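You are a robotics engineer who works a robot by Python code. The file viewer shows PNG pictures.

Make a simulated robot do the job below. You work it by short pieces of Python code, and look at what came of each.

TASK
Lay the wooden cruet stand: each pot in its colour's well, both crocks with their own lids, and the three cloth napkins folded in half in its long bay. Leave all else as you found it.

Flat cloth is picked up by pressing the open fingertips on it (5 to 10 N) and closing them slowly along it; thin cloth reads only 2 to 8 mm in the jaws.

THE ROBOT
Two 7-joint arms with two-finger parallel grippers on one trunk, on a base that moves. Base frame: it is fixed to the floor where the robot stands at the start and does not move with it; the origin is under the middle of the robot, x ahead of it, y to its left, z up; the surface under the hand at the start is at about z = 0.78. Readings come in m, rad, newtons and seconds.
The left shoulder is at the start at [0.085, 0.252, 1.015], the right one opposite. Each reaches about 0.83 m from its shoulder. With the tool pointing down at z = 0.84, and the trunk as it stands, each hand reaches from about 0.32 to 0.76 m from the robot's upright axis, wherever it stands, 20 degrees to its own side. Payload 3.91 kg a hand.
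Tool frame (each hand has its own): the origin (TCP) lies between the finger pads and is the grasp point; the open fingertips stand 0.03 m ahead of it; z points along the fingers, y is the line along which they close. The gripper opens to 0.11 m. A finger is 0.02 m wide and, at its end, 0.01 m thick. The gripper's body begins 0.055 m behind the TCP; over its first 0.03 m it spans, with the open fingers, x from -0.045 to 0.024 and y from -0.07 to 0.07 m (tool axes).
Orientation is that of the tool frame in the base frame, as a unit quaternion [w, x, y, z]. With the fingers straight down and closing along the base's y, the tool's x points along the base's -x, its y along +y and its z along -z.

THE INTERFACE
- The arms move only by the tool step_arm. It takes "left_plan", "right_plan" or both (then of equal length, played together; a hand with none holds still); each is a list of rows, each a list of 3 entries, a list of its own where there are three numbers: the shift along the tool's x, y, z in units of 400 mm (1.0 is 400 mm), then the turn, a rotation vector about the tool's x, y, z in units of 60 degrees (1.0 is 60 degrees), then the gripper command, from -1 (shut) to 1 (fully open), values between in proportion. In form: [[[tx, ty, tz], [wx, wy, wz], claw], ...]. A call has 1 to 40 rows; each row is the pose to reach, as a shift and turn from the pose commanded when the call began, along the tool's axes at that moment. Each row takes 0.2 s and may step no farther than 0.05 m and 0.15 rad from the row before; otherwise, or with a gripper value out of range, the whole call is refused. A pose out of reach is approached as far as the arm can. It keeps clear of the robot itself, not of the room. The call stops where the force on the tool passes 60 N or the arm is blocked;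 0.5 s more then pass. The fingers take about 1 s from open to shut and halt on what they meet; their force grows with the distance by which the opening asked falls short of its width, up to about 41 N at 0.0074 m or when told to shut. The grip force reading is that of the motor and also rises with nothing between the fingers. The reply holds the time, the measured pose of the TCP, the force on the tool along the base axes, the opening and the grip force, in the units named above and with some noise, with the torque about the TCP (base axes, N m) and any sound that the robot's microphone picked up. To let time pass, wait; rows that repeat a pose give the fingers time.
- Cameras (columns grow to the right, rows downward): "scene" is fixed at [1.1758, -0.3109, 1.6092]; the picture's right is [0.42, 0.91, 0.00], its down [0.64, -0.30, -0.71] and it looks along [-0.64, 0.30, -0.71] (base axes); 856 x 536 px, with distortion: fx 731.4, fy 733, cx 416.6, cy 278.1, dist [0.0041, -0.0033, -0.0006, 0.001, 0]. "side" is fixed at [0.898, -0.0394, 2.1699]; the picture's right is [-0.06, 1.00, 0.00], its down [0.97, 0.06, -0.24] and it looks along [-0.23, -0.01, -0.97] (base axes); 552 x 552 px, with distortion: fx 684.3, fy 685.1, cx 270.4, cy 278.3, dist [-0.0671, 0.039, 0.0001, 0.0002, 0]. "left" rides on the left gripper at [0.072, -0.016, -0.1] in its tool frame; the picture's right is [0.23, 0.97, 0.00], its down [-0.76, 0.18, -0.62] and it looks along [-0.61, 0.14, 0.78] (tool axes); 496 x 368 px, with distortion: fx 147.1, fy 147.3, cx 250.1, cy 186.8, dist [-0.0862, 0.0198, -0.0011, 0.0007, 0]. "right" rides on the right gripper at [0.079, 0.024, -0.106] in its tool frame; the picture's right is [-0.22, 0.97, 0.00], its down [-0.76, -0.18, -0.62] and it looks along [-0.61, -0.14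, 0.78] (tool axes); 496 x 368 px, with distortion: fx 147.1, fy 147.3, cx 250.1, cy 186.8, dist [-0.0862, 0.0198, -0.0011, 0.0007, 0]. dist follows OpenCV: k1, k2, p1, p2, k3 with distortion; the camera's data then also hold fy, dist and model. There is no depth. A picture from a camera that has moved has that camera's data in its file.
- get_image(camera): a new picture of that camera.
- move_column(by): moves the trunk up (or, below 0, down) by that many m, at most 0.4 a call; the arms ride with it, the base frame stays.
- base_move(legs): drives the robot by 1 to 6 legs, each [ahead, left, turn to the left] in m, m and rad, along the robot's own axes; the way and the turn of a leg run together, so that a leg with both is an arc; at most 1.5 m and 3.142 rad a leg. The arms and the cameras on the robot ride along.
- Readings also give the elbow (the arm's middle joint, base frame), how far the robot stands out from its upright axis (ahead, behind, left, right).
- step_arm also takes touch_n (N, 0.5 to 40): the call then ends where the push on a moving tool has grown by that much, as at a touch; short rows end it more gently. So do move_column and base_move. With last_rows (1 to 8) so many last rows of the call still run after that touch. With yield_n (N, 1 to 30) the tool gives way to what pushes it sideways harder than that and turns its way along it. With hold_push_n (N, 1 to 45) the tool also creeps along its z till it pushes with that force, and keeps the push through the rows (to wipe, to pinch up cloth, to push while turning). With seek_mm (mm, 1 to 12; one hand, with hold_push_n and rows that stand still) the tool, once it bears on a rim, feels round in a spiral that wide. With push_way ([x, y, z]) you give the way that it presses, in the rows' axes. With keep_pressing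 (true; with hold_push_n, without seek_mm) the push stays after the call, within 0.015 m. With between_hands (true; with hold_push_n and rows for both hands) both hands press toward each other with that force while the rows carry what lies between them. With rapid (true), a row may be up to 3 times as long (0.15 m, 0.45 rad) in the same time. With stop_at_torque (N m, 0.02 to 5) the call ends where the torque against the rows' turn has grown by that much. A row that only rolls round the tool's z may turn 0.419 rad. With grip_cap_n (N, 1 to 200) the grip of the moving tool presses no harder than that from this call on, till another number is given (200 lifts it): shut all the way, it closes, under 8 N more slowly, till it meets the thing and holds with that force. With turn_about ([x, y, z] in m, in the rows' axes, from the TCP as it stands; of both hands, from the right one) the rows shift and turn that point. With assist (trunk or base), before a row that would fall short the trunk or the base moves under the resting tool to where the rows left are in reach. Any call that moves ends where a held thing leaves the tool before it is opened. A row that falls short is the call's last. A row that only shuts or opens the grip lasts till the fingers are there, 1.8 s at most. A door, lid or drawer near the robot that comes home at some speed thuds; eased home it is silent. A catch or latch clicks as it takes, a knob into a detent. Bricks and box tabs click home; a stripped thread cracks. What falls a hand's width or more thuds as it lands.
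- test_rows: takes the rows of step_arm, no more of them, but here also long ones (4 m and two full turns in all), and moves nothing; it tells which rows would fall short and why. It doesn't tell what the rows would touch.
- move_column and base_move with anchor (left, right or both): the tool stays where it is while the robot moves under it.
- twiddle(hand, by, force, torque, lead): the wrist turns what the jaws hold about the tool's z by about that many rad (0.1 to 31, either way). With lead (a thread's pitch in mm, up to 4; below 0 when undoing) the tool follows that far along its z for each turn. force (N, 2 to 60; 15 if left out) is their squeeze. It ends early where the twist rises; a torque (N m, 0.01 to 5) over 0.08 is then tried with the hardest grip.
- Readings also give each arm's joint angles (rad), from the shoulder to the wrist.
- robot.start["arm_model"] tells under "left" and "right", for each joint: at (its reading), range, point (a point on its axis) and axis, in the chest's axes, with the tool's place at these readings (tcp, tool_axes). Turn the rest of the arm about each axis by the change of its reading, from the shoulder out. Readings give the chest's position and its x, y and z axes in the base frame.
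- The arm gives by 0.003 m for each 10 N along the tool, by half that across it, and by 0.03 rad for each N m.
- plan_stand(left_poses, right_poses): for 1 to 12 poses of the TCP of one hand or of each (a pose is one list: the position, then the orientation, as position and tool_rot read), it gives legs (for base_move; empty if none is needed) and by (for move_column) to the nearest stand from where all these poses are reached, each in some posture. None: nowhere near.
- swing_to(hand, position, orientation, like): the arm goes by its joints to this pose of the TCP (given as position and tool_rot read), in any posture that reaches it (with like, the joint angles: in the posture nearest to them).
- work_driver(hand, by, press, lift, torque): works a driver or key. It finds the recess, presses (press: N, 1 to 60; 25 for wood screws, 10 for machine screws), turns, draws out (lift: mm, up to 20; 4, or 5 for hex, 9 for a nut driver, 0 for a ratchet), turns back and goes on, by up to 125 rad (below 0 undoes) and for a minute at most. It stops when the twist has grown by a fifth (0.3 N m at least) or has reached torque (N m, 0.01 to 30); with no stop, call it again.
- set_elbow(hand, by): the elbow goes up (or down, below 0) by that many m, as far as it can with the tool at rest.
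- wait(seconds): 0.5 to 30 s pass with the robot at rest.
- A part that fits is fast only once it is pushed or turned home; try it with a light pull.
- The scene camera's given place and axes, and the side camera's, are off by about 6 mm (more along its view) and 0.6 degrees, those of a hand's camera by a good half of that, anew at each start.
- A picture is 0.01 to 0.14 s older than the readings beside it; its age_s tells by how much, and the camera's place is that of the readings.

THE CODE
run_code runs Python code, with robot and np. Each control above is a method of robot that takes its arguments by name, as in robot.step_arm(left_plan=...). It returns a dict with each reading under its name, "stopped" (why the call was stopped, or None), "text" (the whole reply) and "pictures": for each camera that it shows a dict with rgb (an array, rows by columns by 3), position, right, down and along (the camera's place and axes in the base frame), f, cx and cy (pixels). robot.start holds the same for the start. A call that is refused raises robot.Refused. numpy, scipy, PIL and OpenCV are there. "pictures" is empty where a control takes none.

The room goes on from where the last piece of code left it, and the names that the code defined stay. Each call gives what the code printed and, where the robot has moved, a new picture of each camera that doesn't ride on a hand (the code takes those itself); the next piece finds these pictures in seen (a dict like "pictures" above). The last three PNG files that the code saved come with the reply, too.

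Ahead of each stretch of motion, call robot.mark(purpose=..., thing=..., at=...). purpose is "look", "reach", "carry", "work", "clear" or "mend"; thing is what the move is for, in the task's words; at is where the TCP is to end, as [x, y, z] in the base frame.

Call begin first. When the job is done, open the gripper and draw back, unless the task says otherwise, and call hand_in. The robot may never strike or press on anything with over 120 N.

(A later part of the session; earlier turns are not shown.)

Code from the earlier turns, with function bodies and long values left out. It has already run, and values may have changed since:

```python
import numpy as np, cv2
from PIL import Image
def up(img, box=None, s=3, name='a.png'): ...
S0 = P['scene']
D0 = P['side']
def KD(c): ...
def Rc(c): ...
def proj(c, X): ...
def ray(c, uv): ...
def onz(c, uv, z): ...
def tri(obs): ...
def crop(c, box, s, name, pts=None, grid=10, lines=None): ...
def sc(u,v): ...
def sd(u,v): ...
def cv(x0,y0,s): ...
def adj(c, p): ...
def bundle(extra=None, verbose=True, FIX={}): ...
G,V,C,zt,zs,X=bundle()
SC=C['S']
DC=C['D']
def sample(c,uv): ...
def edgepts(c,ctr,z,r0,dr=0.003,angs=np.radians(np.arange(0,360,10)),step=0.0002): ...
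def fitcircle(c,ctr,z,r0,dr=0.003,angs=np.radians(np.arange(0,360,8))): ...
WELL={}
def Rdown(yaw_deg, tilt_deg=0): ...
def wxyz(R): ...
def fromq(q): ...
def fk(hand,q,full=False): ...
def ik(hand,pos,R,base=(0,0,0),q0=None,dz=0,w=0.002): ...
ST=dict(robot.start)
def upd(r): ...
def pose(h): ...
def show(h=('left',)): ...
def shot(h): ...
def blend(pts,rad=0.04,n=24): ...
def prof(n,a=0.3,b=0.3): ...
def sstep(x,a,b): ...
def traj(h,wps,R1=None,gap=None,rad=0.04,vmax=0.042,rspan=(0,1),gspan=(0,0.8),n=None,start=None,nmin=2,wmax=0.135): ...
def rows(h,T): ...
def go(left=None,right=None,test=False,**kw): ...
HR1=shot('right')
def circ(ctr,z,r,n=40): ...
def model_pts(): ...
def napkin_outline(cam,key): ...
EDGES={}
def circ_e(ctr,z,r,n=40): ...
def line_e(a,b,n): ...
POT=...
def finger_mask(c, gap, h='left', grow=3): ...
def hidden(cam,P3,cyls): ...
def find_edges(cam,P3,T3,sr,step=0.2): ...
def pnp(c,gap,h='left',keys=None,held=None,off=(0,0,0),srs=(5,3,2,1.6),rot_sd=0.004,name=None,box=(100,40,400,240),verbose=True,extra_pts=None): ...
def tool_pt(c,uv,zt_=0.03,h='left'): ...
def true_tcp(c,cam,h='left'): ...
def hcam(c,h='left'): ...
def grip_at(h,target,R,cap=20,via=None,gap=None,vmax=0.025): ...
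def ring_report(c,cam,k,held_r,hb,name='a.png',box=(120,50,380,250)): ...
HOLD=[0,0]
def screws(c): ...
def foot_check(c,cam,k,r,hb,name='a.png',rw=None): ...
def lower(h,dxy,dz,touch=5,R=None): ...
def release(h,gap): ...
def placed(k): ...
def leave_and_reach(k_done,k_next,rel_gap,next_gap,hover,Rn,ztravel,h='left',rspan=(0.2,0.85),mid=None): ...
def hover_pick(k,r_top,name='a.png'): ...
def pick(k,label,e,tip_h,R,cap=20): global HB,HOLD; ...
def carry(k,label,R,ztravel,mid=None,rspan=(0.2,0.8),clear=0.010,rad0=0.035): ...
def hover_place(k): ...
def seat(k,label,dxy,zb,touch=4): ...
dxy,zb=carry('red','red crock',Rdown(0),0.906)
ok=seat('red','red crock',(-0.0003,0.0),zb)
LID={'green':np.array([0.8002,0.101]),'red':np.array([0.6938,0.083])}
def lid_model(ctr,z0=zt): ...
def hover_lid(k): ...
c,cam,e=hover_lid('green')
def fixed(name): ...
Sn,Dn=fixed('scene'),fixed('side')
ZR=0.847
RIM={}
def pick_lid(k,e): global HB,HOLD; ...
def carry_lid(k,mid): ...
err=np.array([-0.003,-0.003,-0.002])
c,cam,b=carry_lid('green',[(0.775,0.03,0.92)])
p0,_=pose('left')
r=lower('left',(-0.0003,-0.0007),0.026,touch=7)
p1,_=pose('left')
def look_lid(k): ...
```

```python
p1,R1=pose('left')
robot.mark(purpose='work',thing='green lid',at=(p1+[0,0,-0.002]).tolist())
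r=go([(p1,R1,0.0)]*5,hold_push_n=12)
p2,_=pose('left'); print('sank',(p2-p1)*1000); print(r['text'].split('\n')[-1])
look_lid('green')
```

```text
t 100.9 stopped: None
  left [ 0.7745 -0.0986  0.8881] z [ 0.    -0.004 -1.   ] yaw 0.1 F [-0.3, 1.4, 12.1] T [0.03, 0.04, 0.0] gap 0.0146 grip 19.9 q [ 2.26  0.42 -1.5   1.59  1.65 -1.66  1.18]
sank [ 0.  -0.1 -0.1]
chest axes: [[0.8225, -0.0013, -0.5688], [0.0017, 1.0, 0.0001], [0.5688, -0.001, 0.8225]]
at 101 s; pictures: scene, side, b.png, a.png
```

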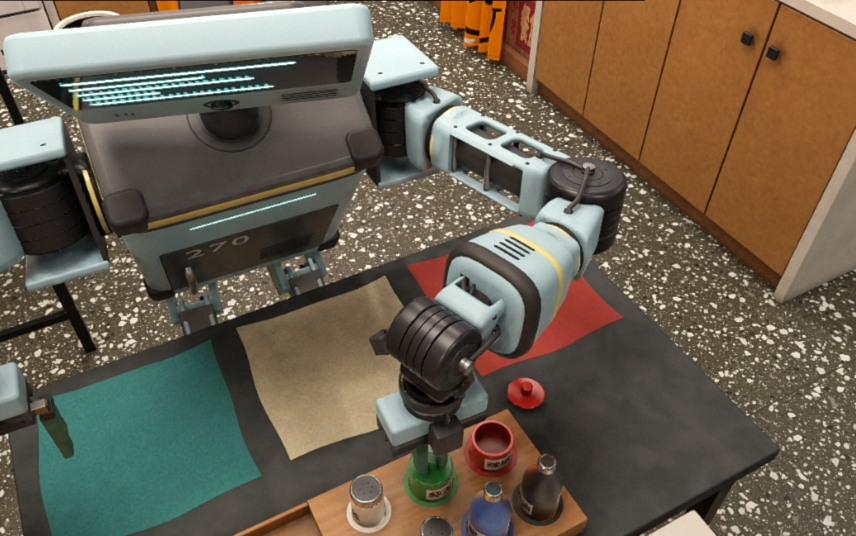

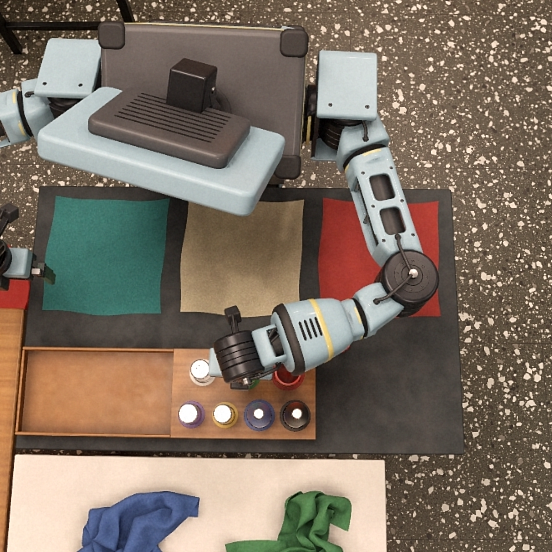

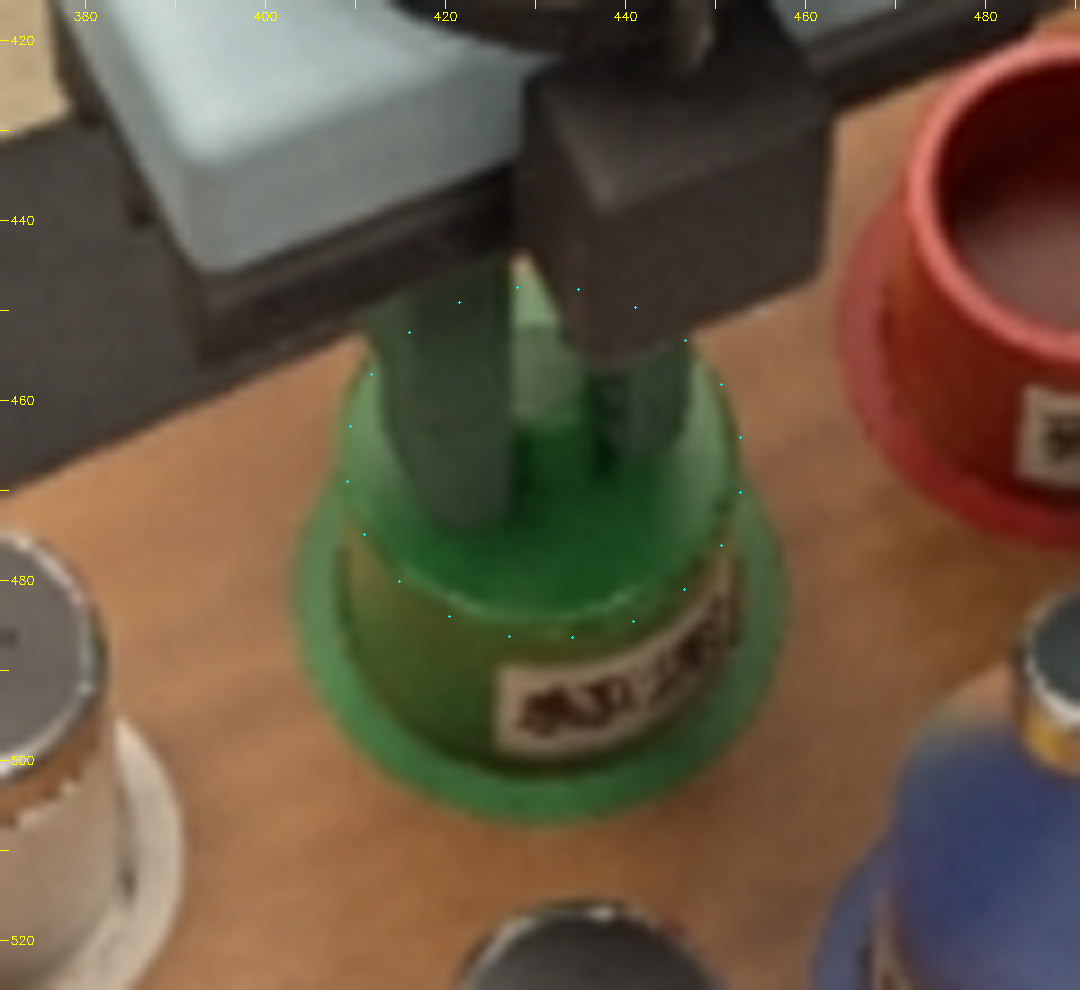

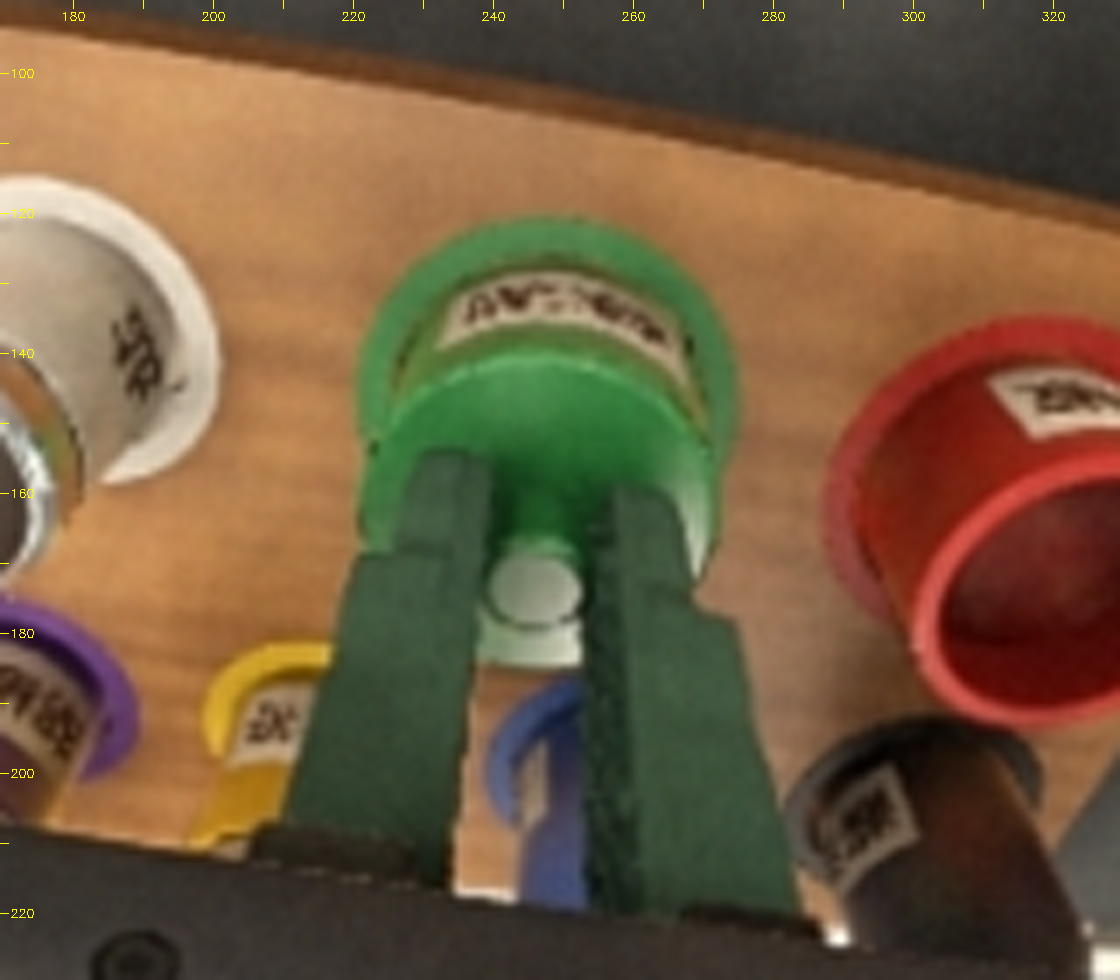

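```python
c=shot('left'); pt=c['tcp']+err
cam,x=pnp(c,ST['left_finger_gap'],off=err,held=('lid',(pt,0.029,pt[2]-HB,pt[2]-HB+0.012)))
print(true_tcp(c,cam)[0], true_tcp(c,cam)[0][2]-HB)
Sn=fixed('scene')
for z in (0.843,0.845,0.847,0.849,0.851):
    print(z,'hand',fitcircle(cam,WELL['red'],z,0.0215,0.002)[:3],'scene',fitcircle(Sn,WELL['red'],z,0.0215,0.002)[:3])
a=crop(Sn,(395,405,555,515),10,None); Image.fromarray(a).save('a.png')
crop(S0,(495,365,615,475),10,'b.png')
```

```text
pnp n 158 med 0.17 rot deg [-0.04  0.51  0.07] shift mm [-3.5 -1.5 -2.1]
[ 0.7711 -0.1012  0.886 ] 0.8448419955999462
0.843 hand (array([ 0.77  , -0.0148]), np.float64(0.02390270448132863), np.float64(0.0007868323799909364)) scene (array([ 0.7677, -0.0156]), np.float64(0.023684070234013515), np.float64(0.0007805402453295383))
0.845 hand (array([ 0.7705, -0.0137]), np.float64(0.022379914004378797), np.float64(0.00013830509155541947)) scene (array([ 0.7689, -0.0162]), np.float64(0.023607053118895483), np.float64(0.0008062402770073043))
0.847 hand (array([ 0.7694, -0.0151]), np.float64(0.022048361534270013), np.float64(0.00014042839462413733)) scene (array([ 0.7682, -0.0158]), np.float64(0.022027880018357916), np.float64(0.00019122882468366748))
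0.849 hand (array([ 0.7684, -0.0166]), np.float64(0.021729021803478618), np.float64(0.0001624825937619342)) scene (array([ 0.7692, -0.0165]), np.float64(0.021969711521400256), np.float64(0.00019111050466708425))
0.851 hand (array([ 0.7673, -0.018 ]), np.float64(0.02140622517038819), np.float64(0.00014360849724065667)) scene (array([ 0.7703, -0.0173]), np.float64(0.02190107972067066), np.float64(0.0001909464980164115))
at 101 s; pictures: a.png, b.png
```

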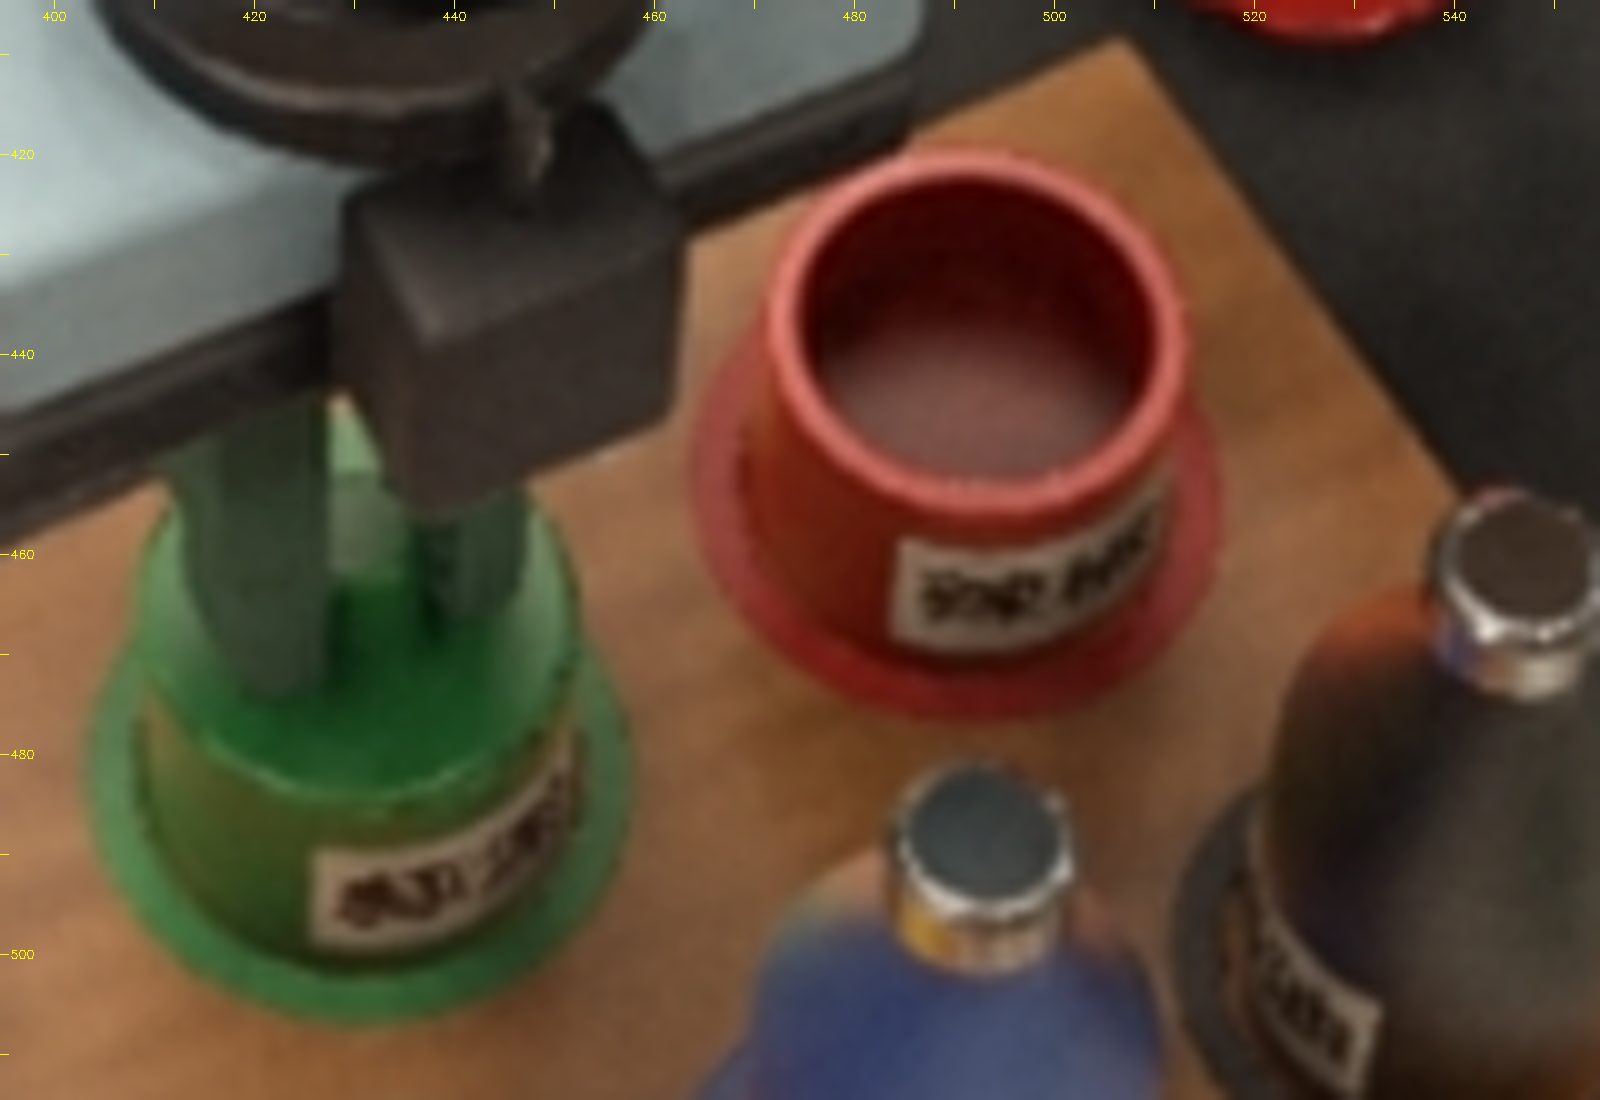

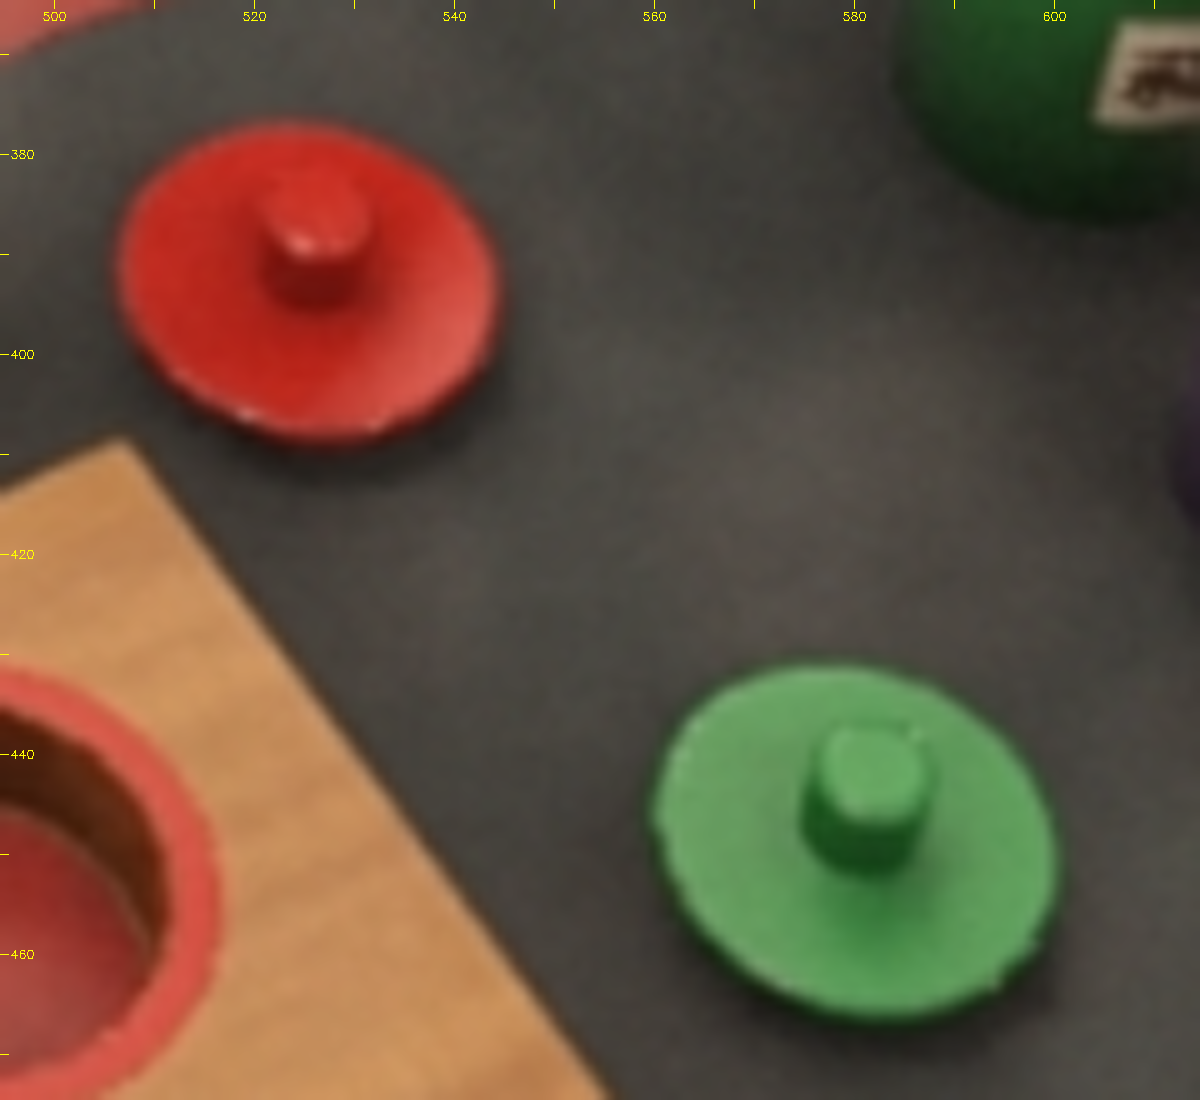

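```python
ZR=0.8483; RIM['red']=np.array([0.7688,-0.0162])
POT['green'][2]=0.06
def leave2(label_done,label_next,rel_gap,next_gap,hover,Rn,ztravel,up=0.003,mid=None):
    p0,R0=pose('left')
    robot.mark(purpose='clear',thing=label_done,at=(p0+[0,0,up]).tolist())
    go([(p0+[0,0,up],R0,0.0),(p0+[0,0,up],R0,rel_gap)])
    p0,R0=pose('left')
    robot.mark(purpose='reach',thing=label_next,at=list(map(float,hover)))
    T=traj('left',[np.r_[p0[:2],ztravel]]+(mid or [])+[np.r_[hover[:2],ztravel],hover],Rn,gap=next_gap,rad=[0.018]+[0.04]*len(mid or [])+[0.035],gspan=(0.3,0.8))
    r=go(T,test=True); assert 'every row' in r['text']
    return go(T)
err=np.array([-0.002,-0.003,-0.002])
leave2('green lid','red lid',0.030,0.036,np.r_[LID['red'],0.852]-err,Rdown(0),0.92)
c,cam,e=hover_lid('red')
Sn=fixed('scene'); crop(Sn,(395,405,555,515),8,'b.png')
```

```text
t 101.6 stopped: None
  left [ 0.7747 -0.0989  0.8867] z [ 0.002 -0.002 -1.   ] yaw 0.1 F [0.0, -0.1, 4.0] T [0.04, -0.03, -0.01] gap 0.0294 grip 0.2 q [ 2.25  0.42 -1.5   1.59  1.64 -1.66  1.18]
TEST every row is in reach
t 103.9 stopped: None
  left [0.6963 0.0871 0.8532] z [-0.006 -0.002 -1.   ] yaw -0.0 F [-0.1, 0.0, 0.4] T [-0.02, -0.03, 0.0] gap 0.0356 grip 0.1 q [ 2.15  1.02 -1.47  2.05  1.6  -1.65  1.03]
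pnp n 116 med 0.34 rot deg [-0.13  0.1  -0.2 ] shift mm [-2.2 -3.5 -0.9]
true tcp [0.694  0.0833 0.8521] err [-0.0023 -0.0038 -0.0011]
disc (array([0.6946, 0.0829]), np.float64(0.025448700546237598), np.float64(0.00029422056456791535), 27)
at 104 s; pictures: scene, side, a.png, b.png
```

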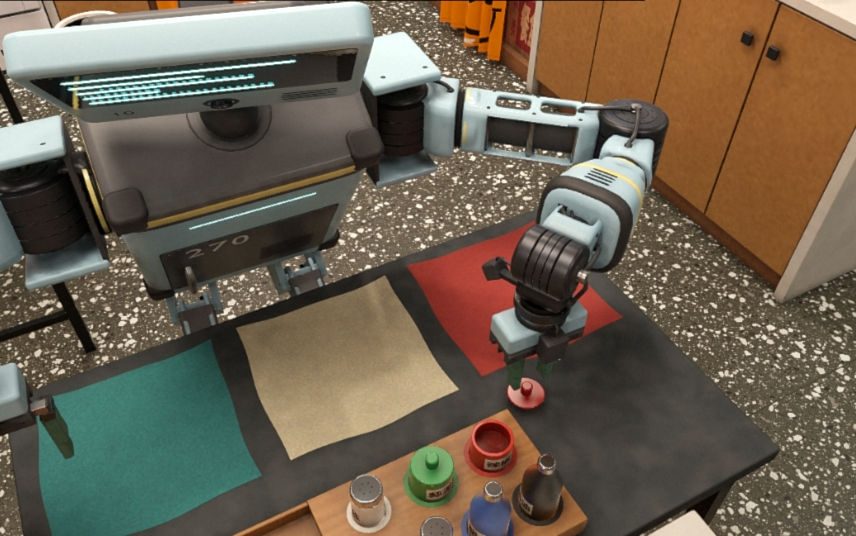

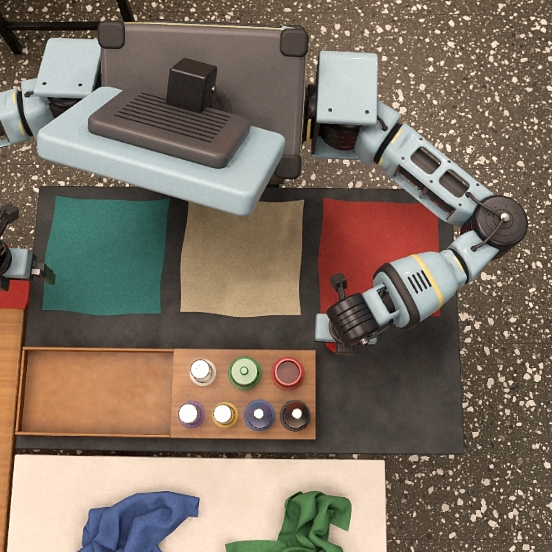

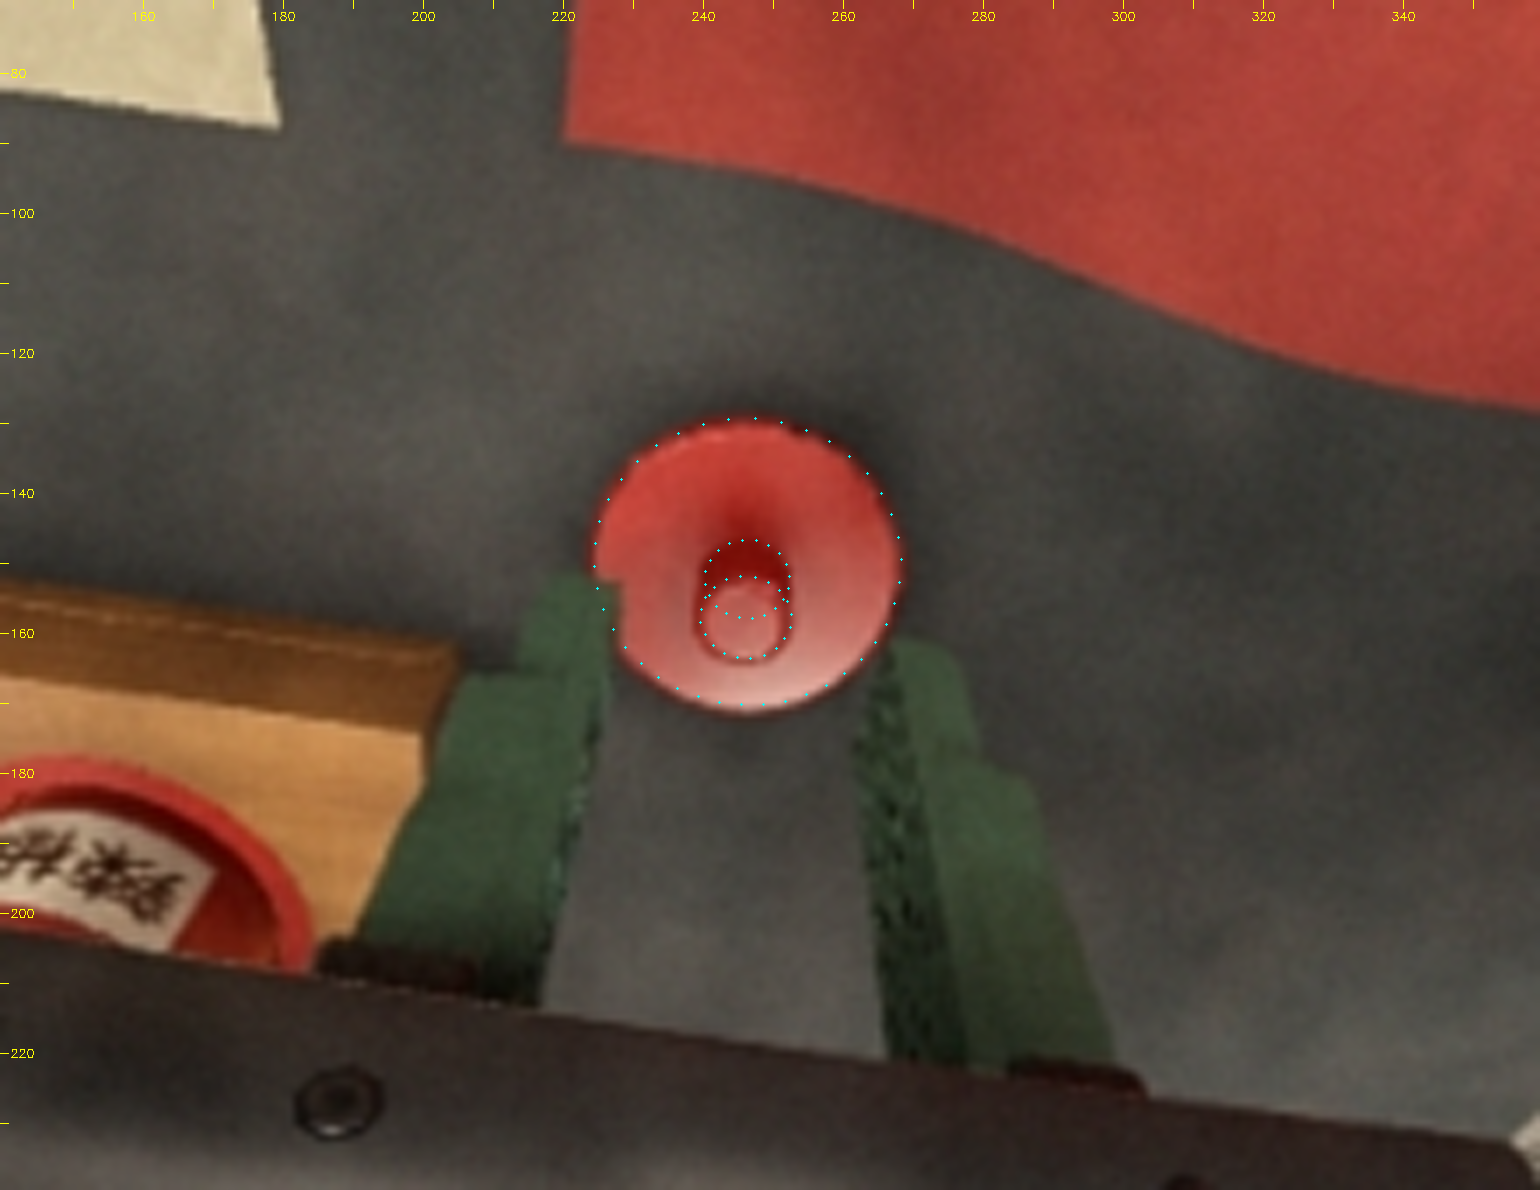

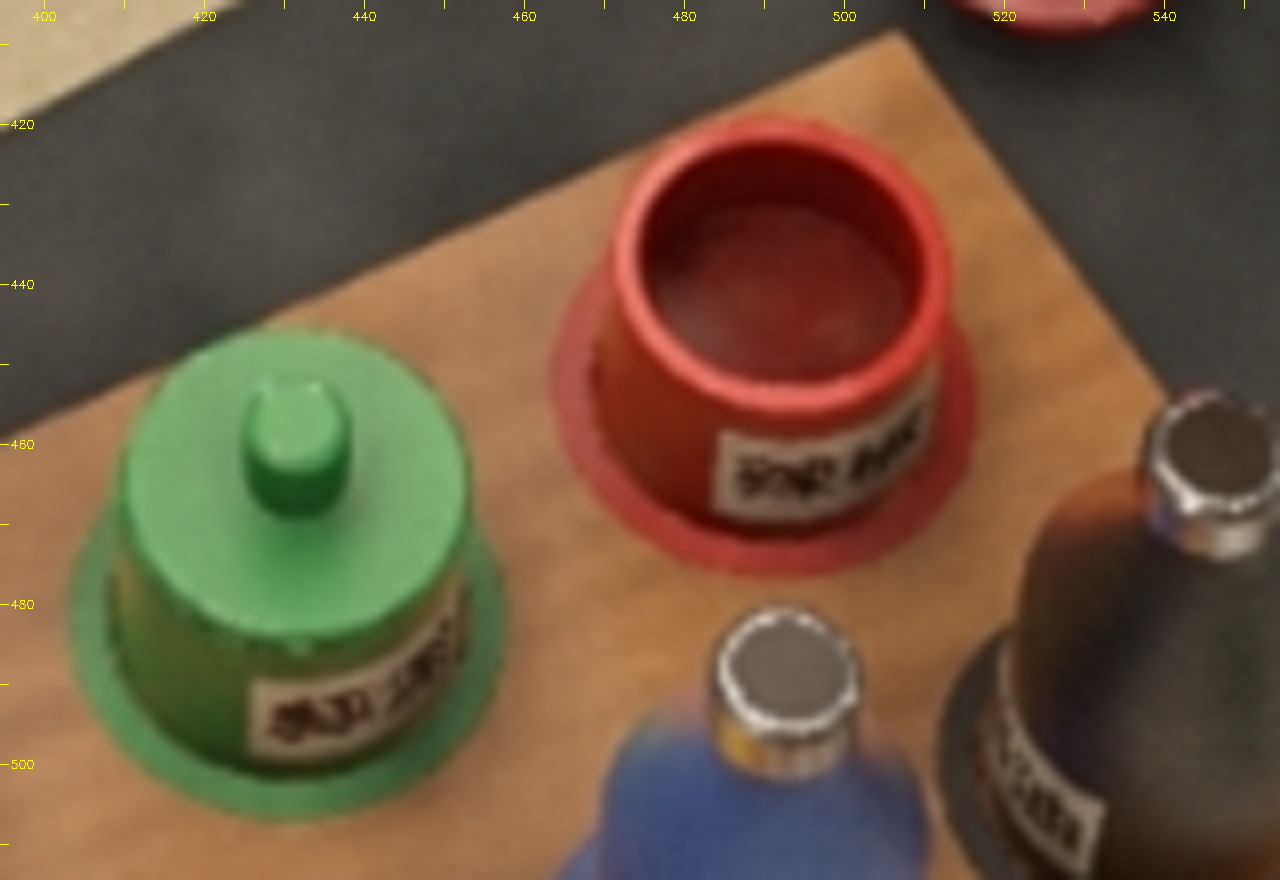

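```python
LID['red']=np.array([0.6943,0.0829])
pick_lid('red',e+np.array([0,0,-0.0005]))
assert 0.010<ST['left_finger_gap']<0.02
err=np.array([-0.003,-0.003,-0.002])
c,cam,b=carry_lid('red',[])
```

```text
t 106.3 stopped: None
  left [0.6968 0.0862 0.8236] z [ 0.004  0.004 -1.   ] yaw -0.3 F [0.2, 0.2, 0.3] T [-0.04, -0.01, 0.0] gap 0.0146 grip 19.9 q [ 2.12  1.03 -1.53  2.06  1.54 -1.58  1.03]
HB 0.040398339611491085 [0.0002 0.0005 0.    ]
TEST every row is in reach
t 108.1 stopped: None
  left [ 0.7728 -0.0125  0.9043] z [-0.004 -0.006 -1.   ] yaw 0.2 F [-0.6, 0.5, -0.4] T [-0.06, -0.09, 0.01] gap 0.0146 grip 20.2 q [ 2.27  0.64 -1.47  1.69  1.67 -1.71  1.07]
pnp n 153 med 0.18 rot deg [-0.06  0.31 -0.03] shift mm [-2.9 -2.1 -2.2]
true tcp [ 0.77   -0.0152  0.902 ] lid bottom [ 0.7696 -0.0156  0.8616] rim-lid [-0.835  -0.5837]
disc (array([ 0.7684, -0.0158]), np.float64(0.024985981146420026), np.float64(0.00041612248492014603), 27)
at 108 s; pictures: scene, side, a.png, b.png
```

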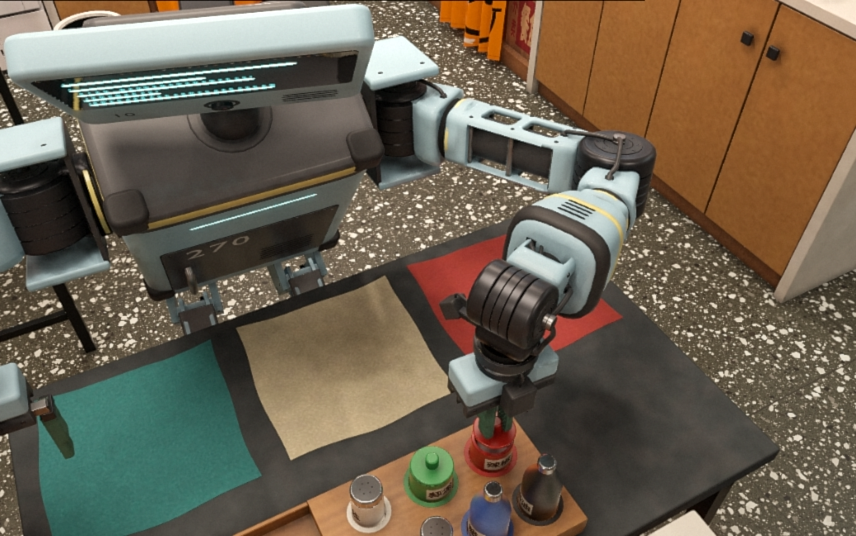

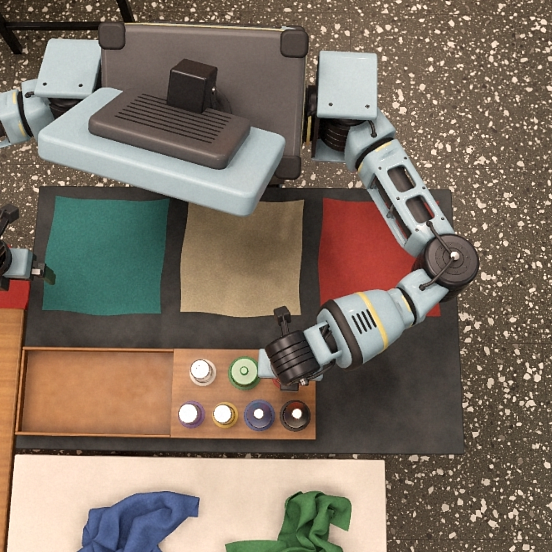

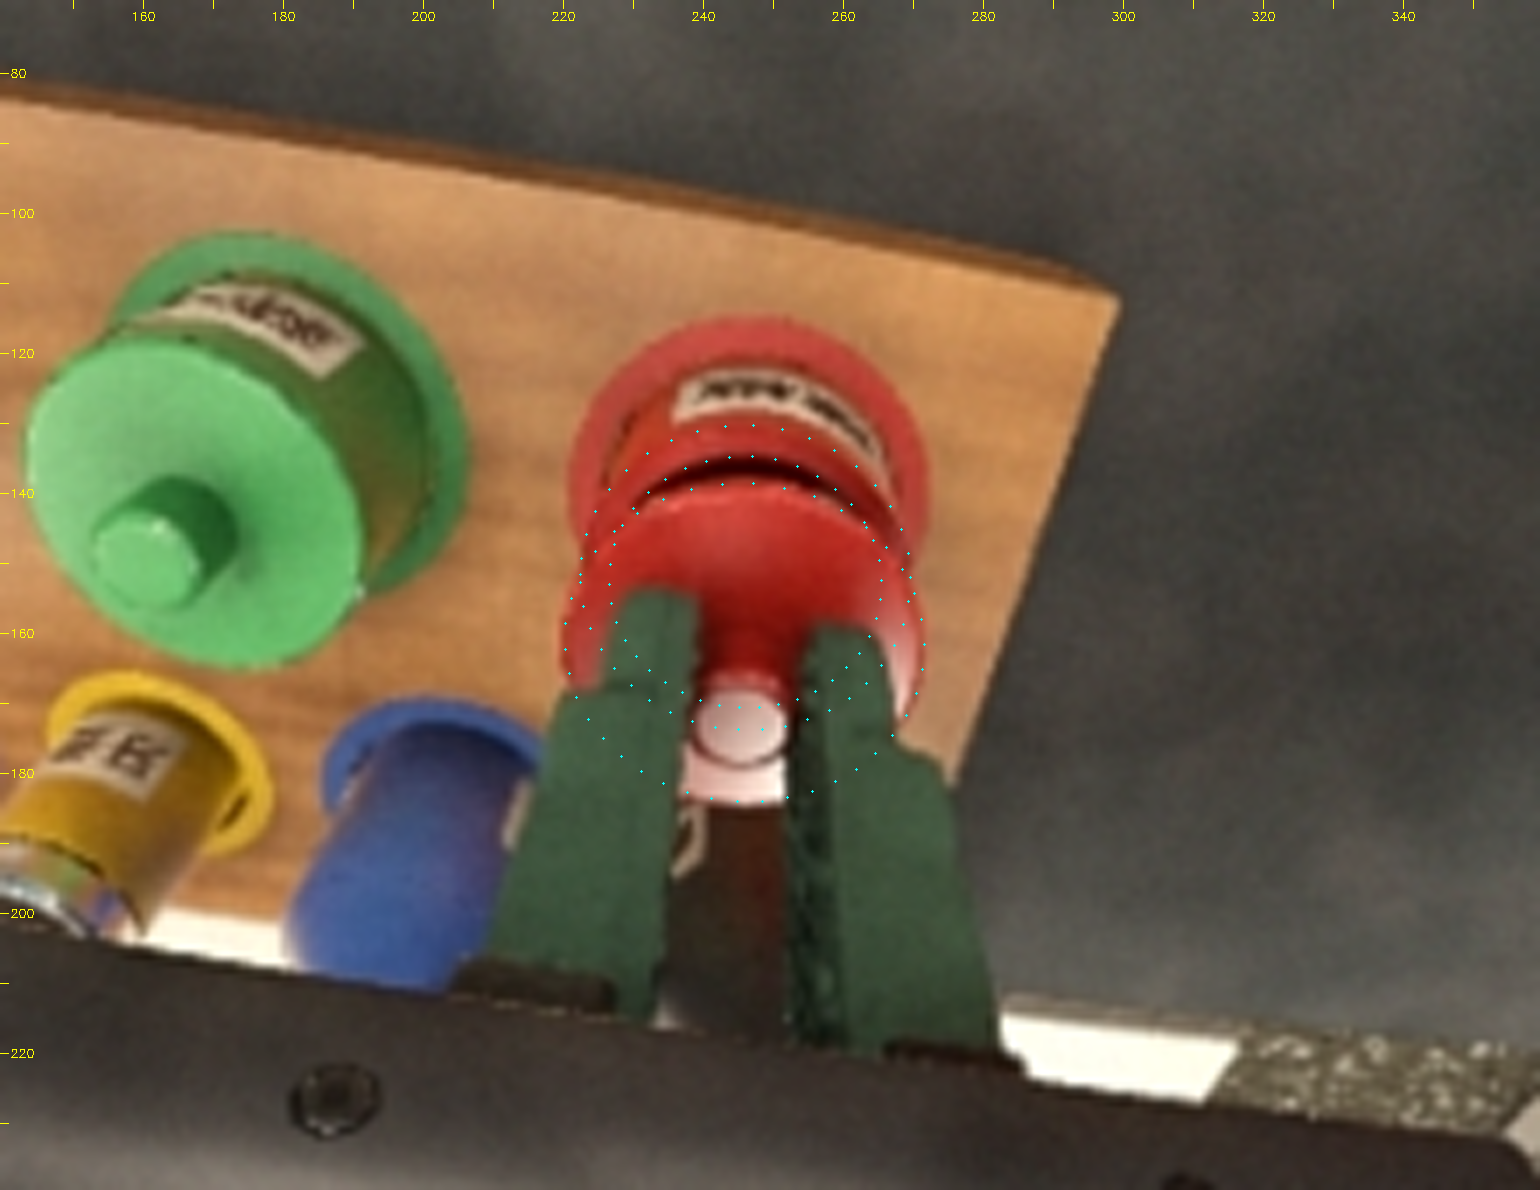

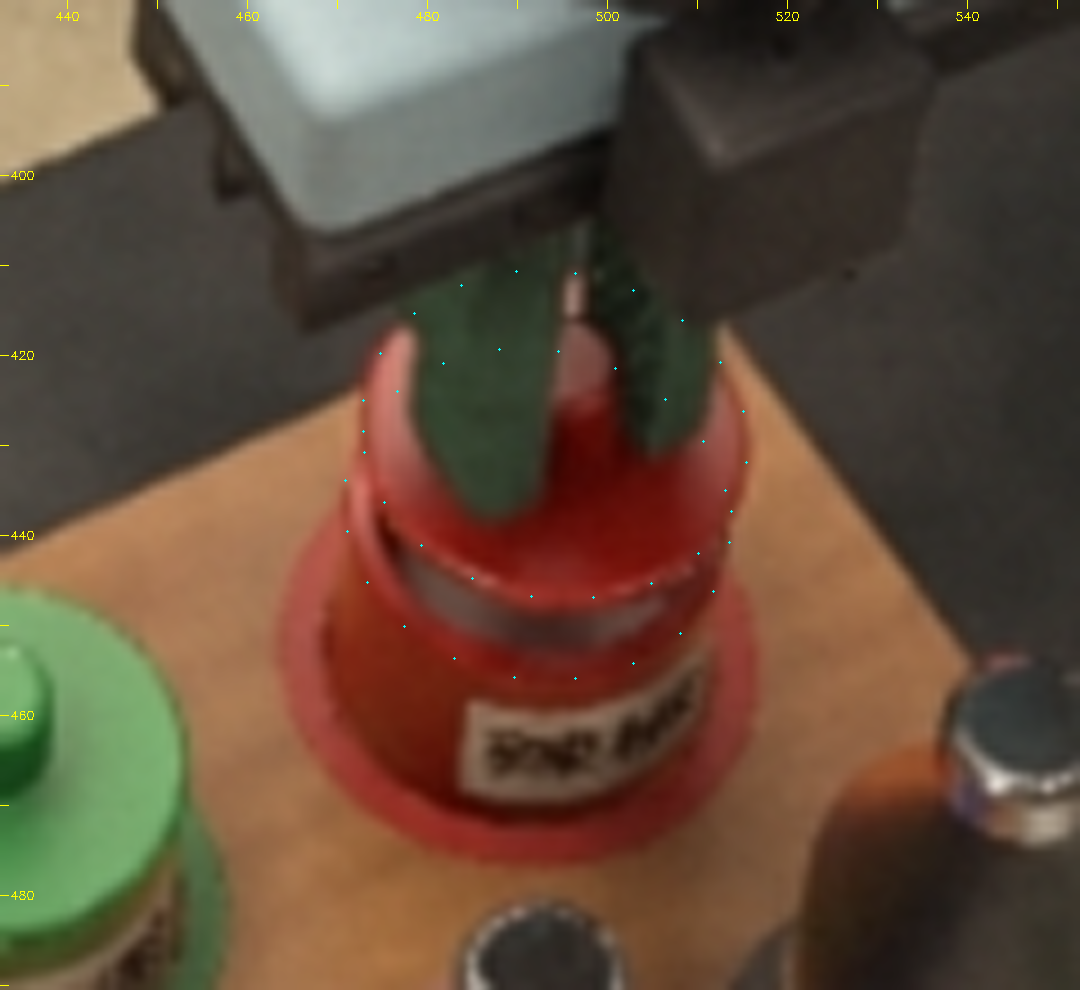

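```python
p0,_=pose('left')
robot.mark(purpose='carry',thing='red lid',at=(p0+[-0.0004,-0.0002,-0.017]).tolist())
r=lower('left',(-0.0003,0.0),0.028,touch=10)
p1,_=pose('left'); print('moved',(p1-p0)*1000,'lid bottom z',b[2]+p1[2]-p0[2])
look_lid('red')
```

```text
t 109.9 stopped: stopped in row 6 (left hand): the force on the tool changed by as much as was asked; the commanded pose now lies on the row's line, as far along as the tool got
  left [ 0.772  -0.013   0.8873] z [ 0.002 -0.004 -1.   ] yaw 0.2 F [0.8, -0.3, 0.5] T [0.01, 0.06, 0.01] gap 0.0146 grip 20.1 q [ 2.24  0.64 -1.48  1.71  1.64 -1.69  1.08]
  >> stopped in row 6 (left hand): the force on the tool changed by as much as was asked; the commanded pose now lies on the row's line, as far along as the tool got
moved [ -0.8  -0.5 -17. ] lid bottom z 0.8446487020199639
at 110 s; pictures: scene, side, b.png, a.png
```

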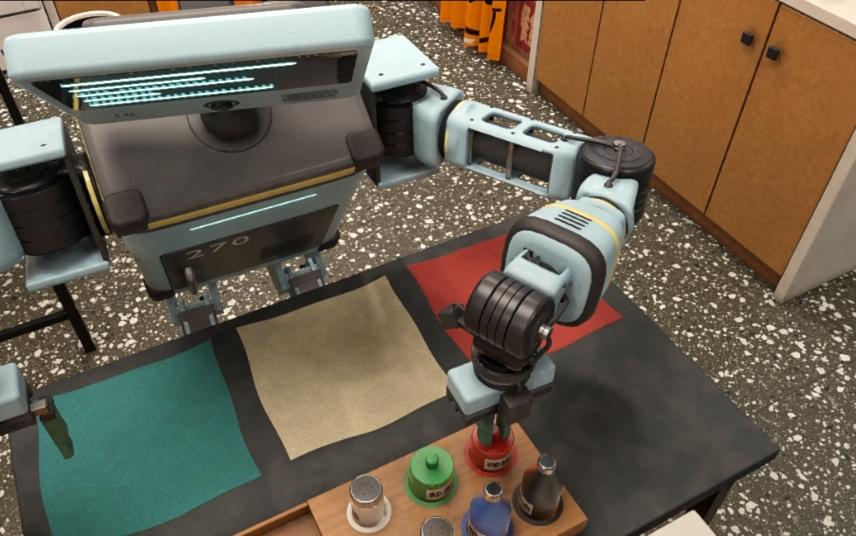

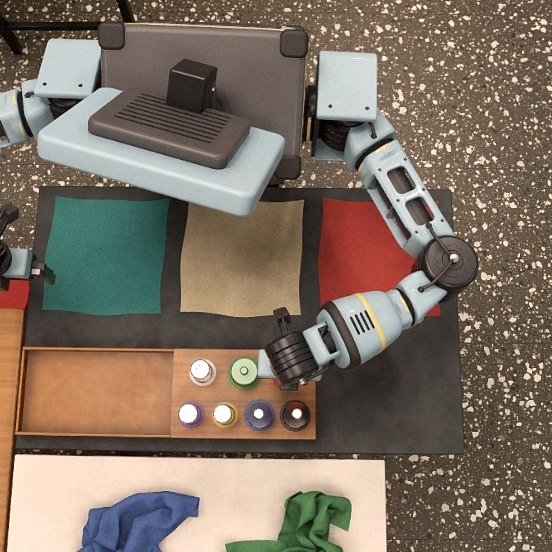

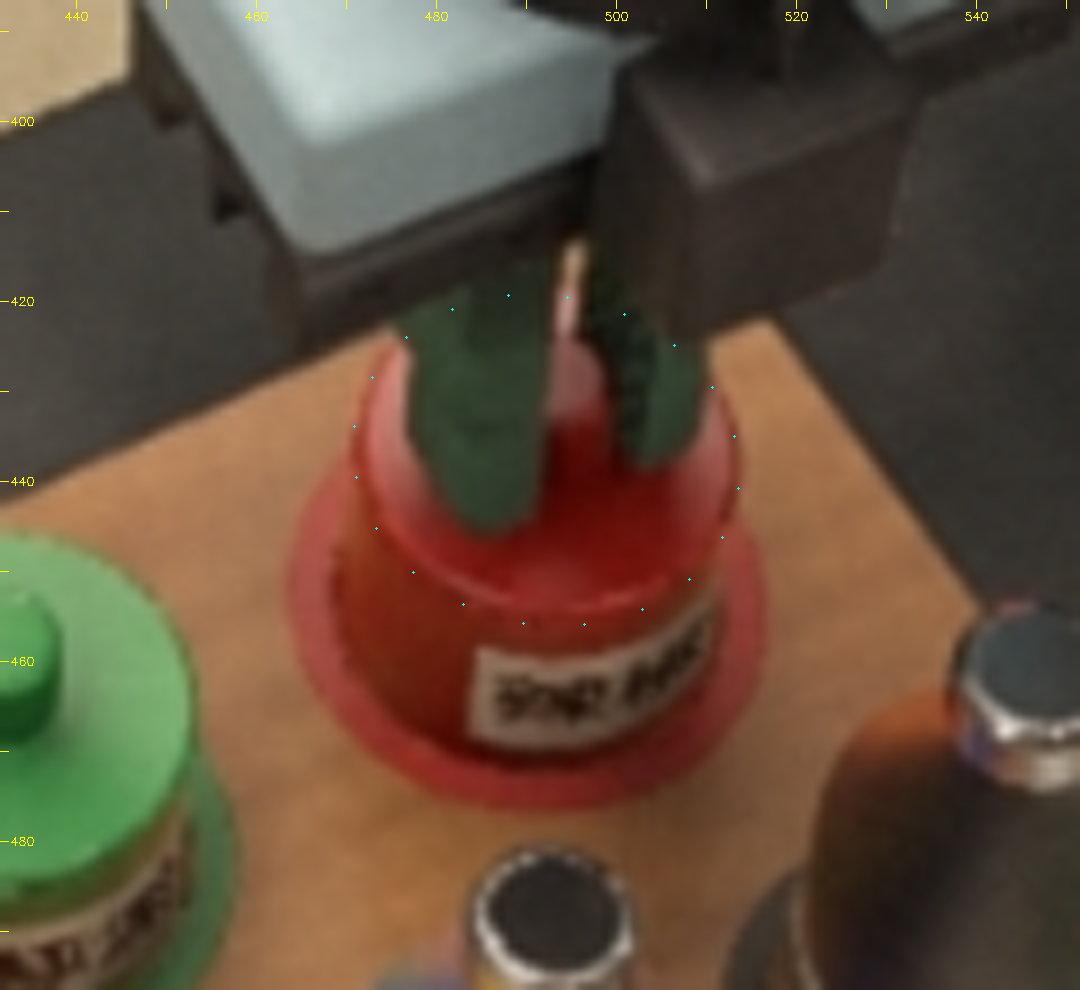

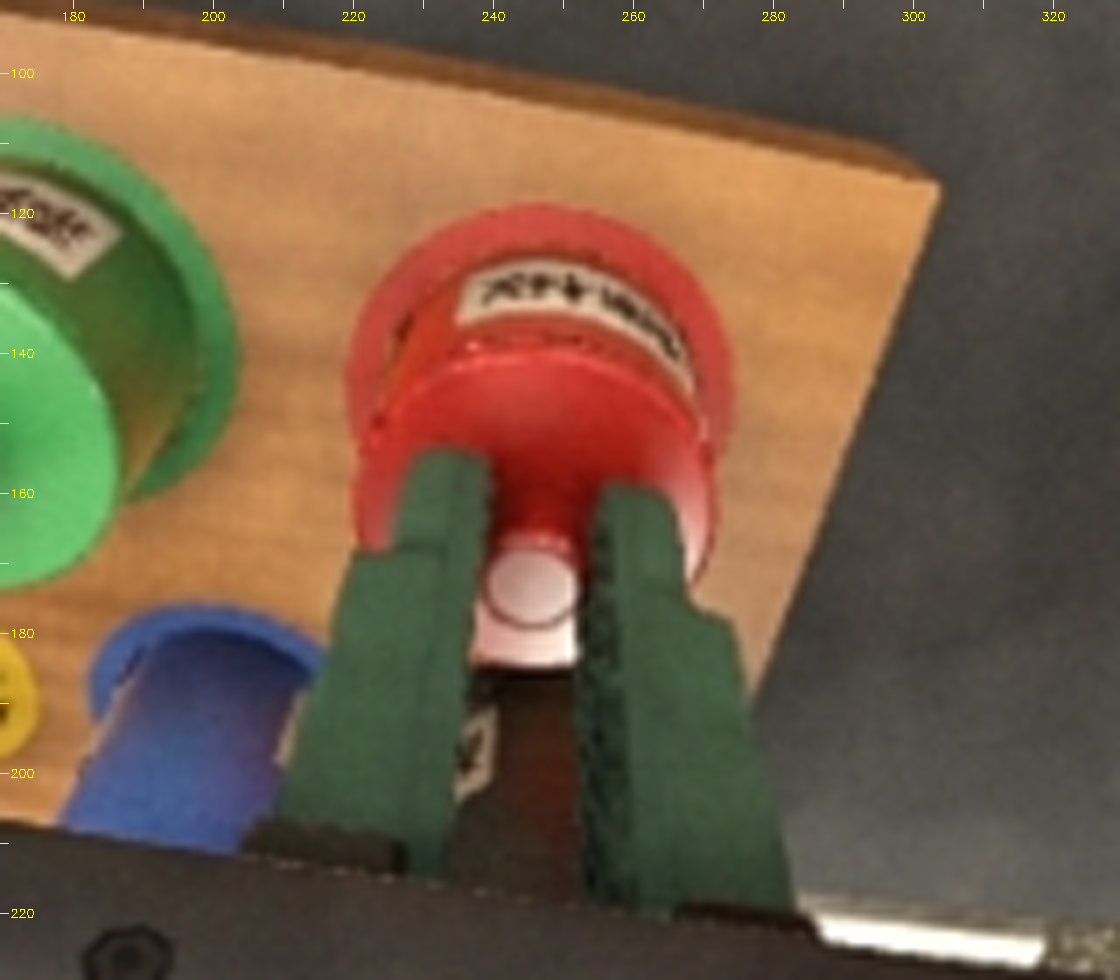

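```python
c3,x3=pnp(HR1,0.11,'right')
crop(HR1,(120,55,330,205),8,'a.png')
crop(D0,(5,335,185,450),9,'b.png')
Sn,Dn=fixed('scene'),fixed('side')
print('head',tri([(SC,np.array((371,15.))),(DC,np.array((255,205.)))]))
```

```text
pnp n 136 med 0.05 rot deg [ 0.   -0.14 -0.03] shift mm [-1.4  1.6  2.6]
head (array([ 0.6009, -0.0804,  1.323 ]), [array([1.9, 0.4]), array([-1.1, -0.7])])
at 110 s; pictures: a.png, b.png
```

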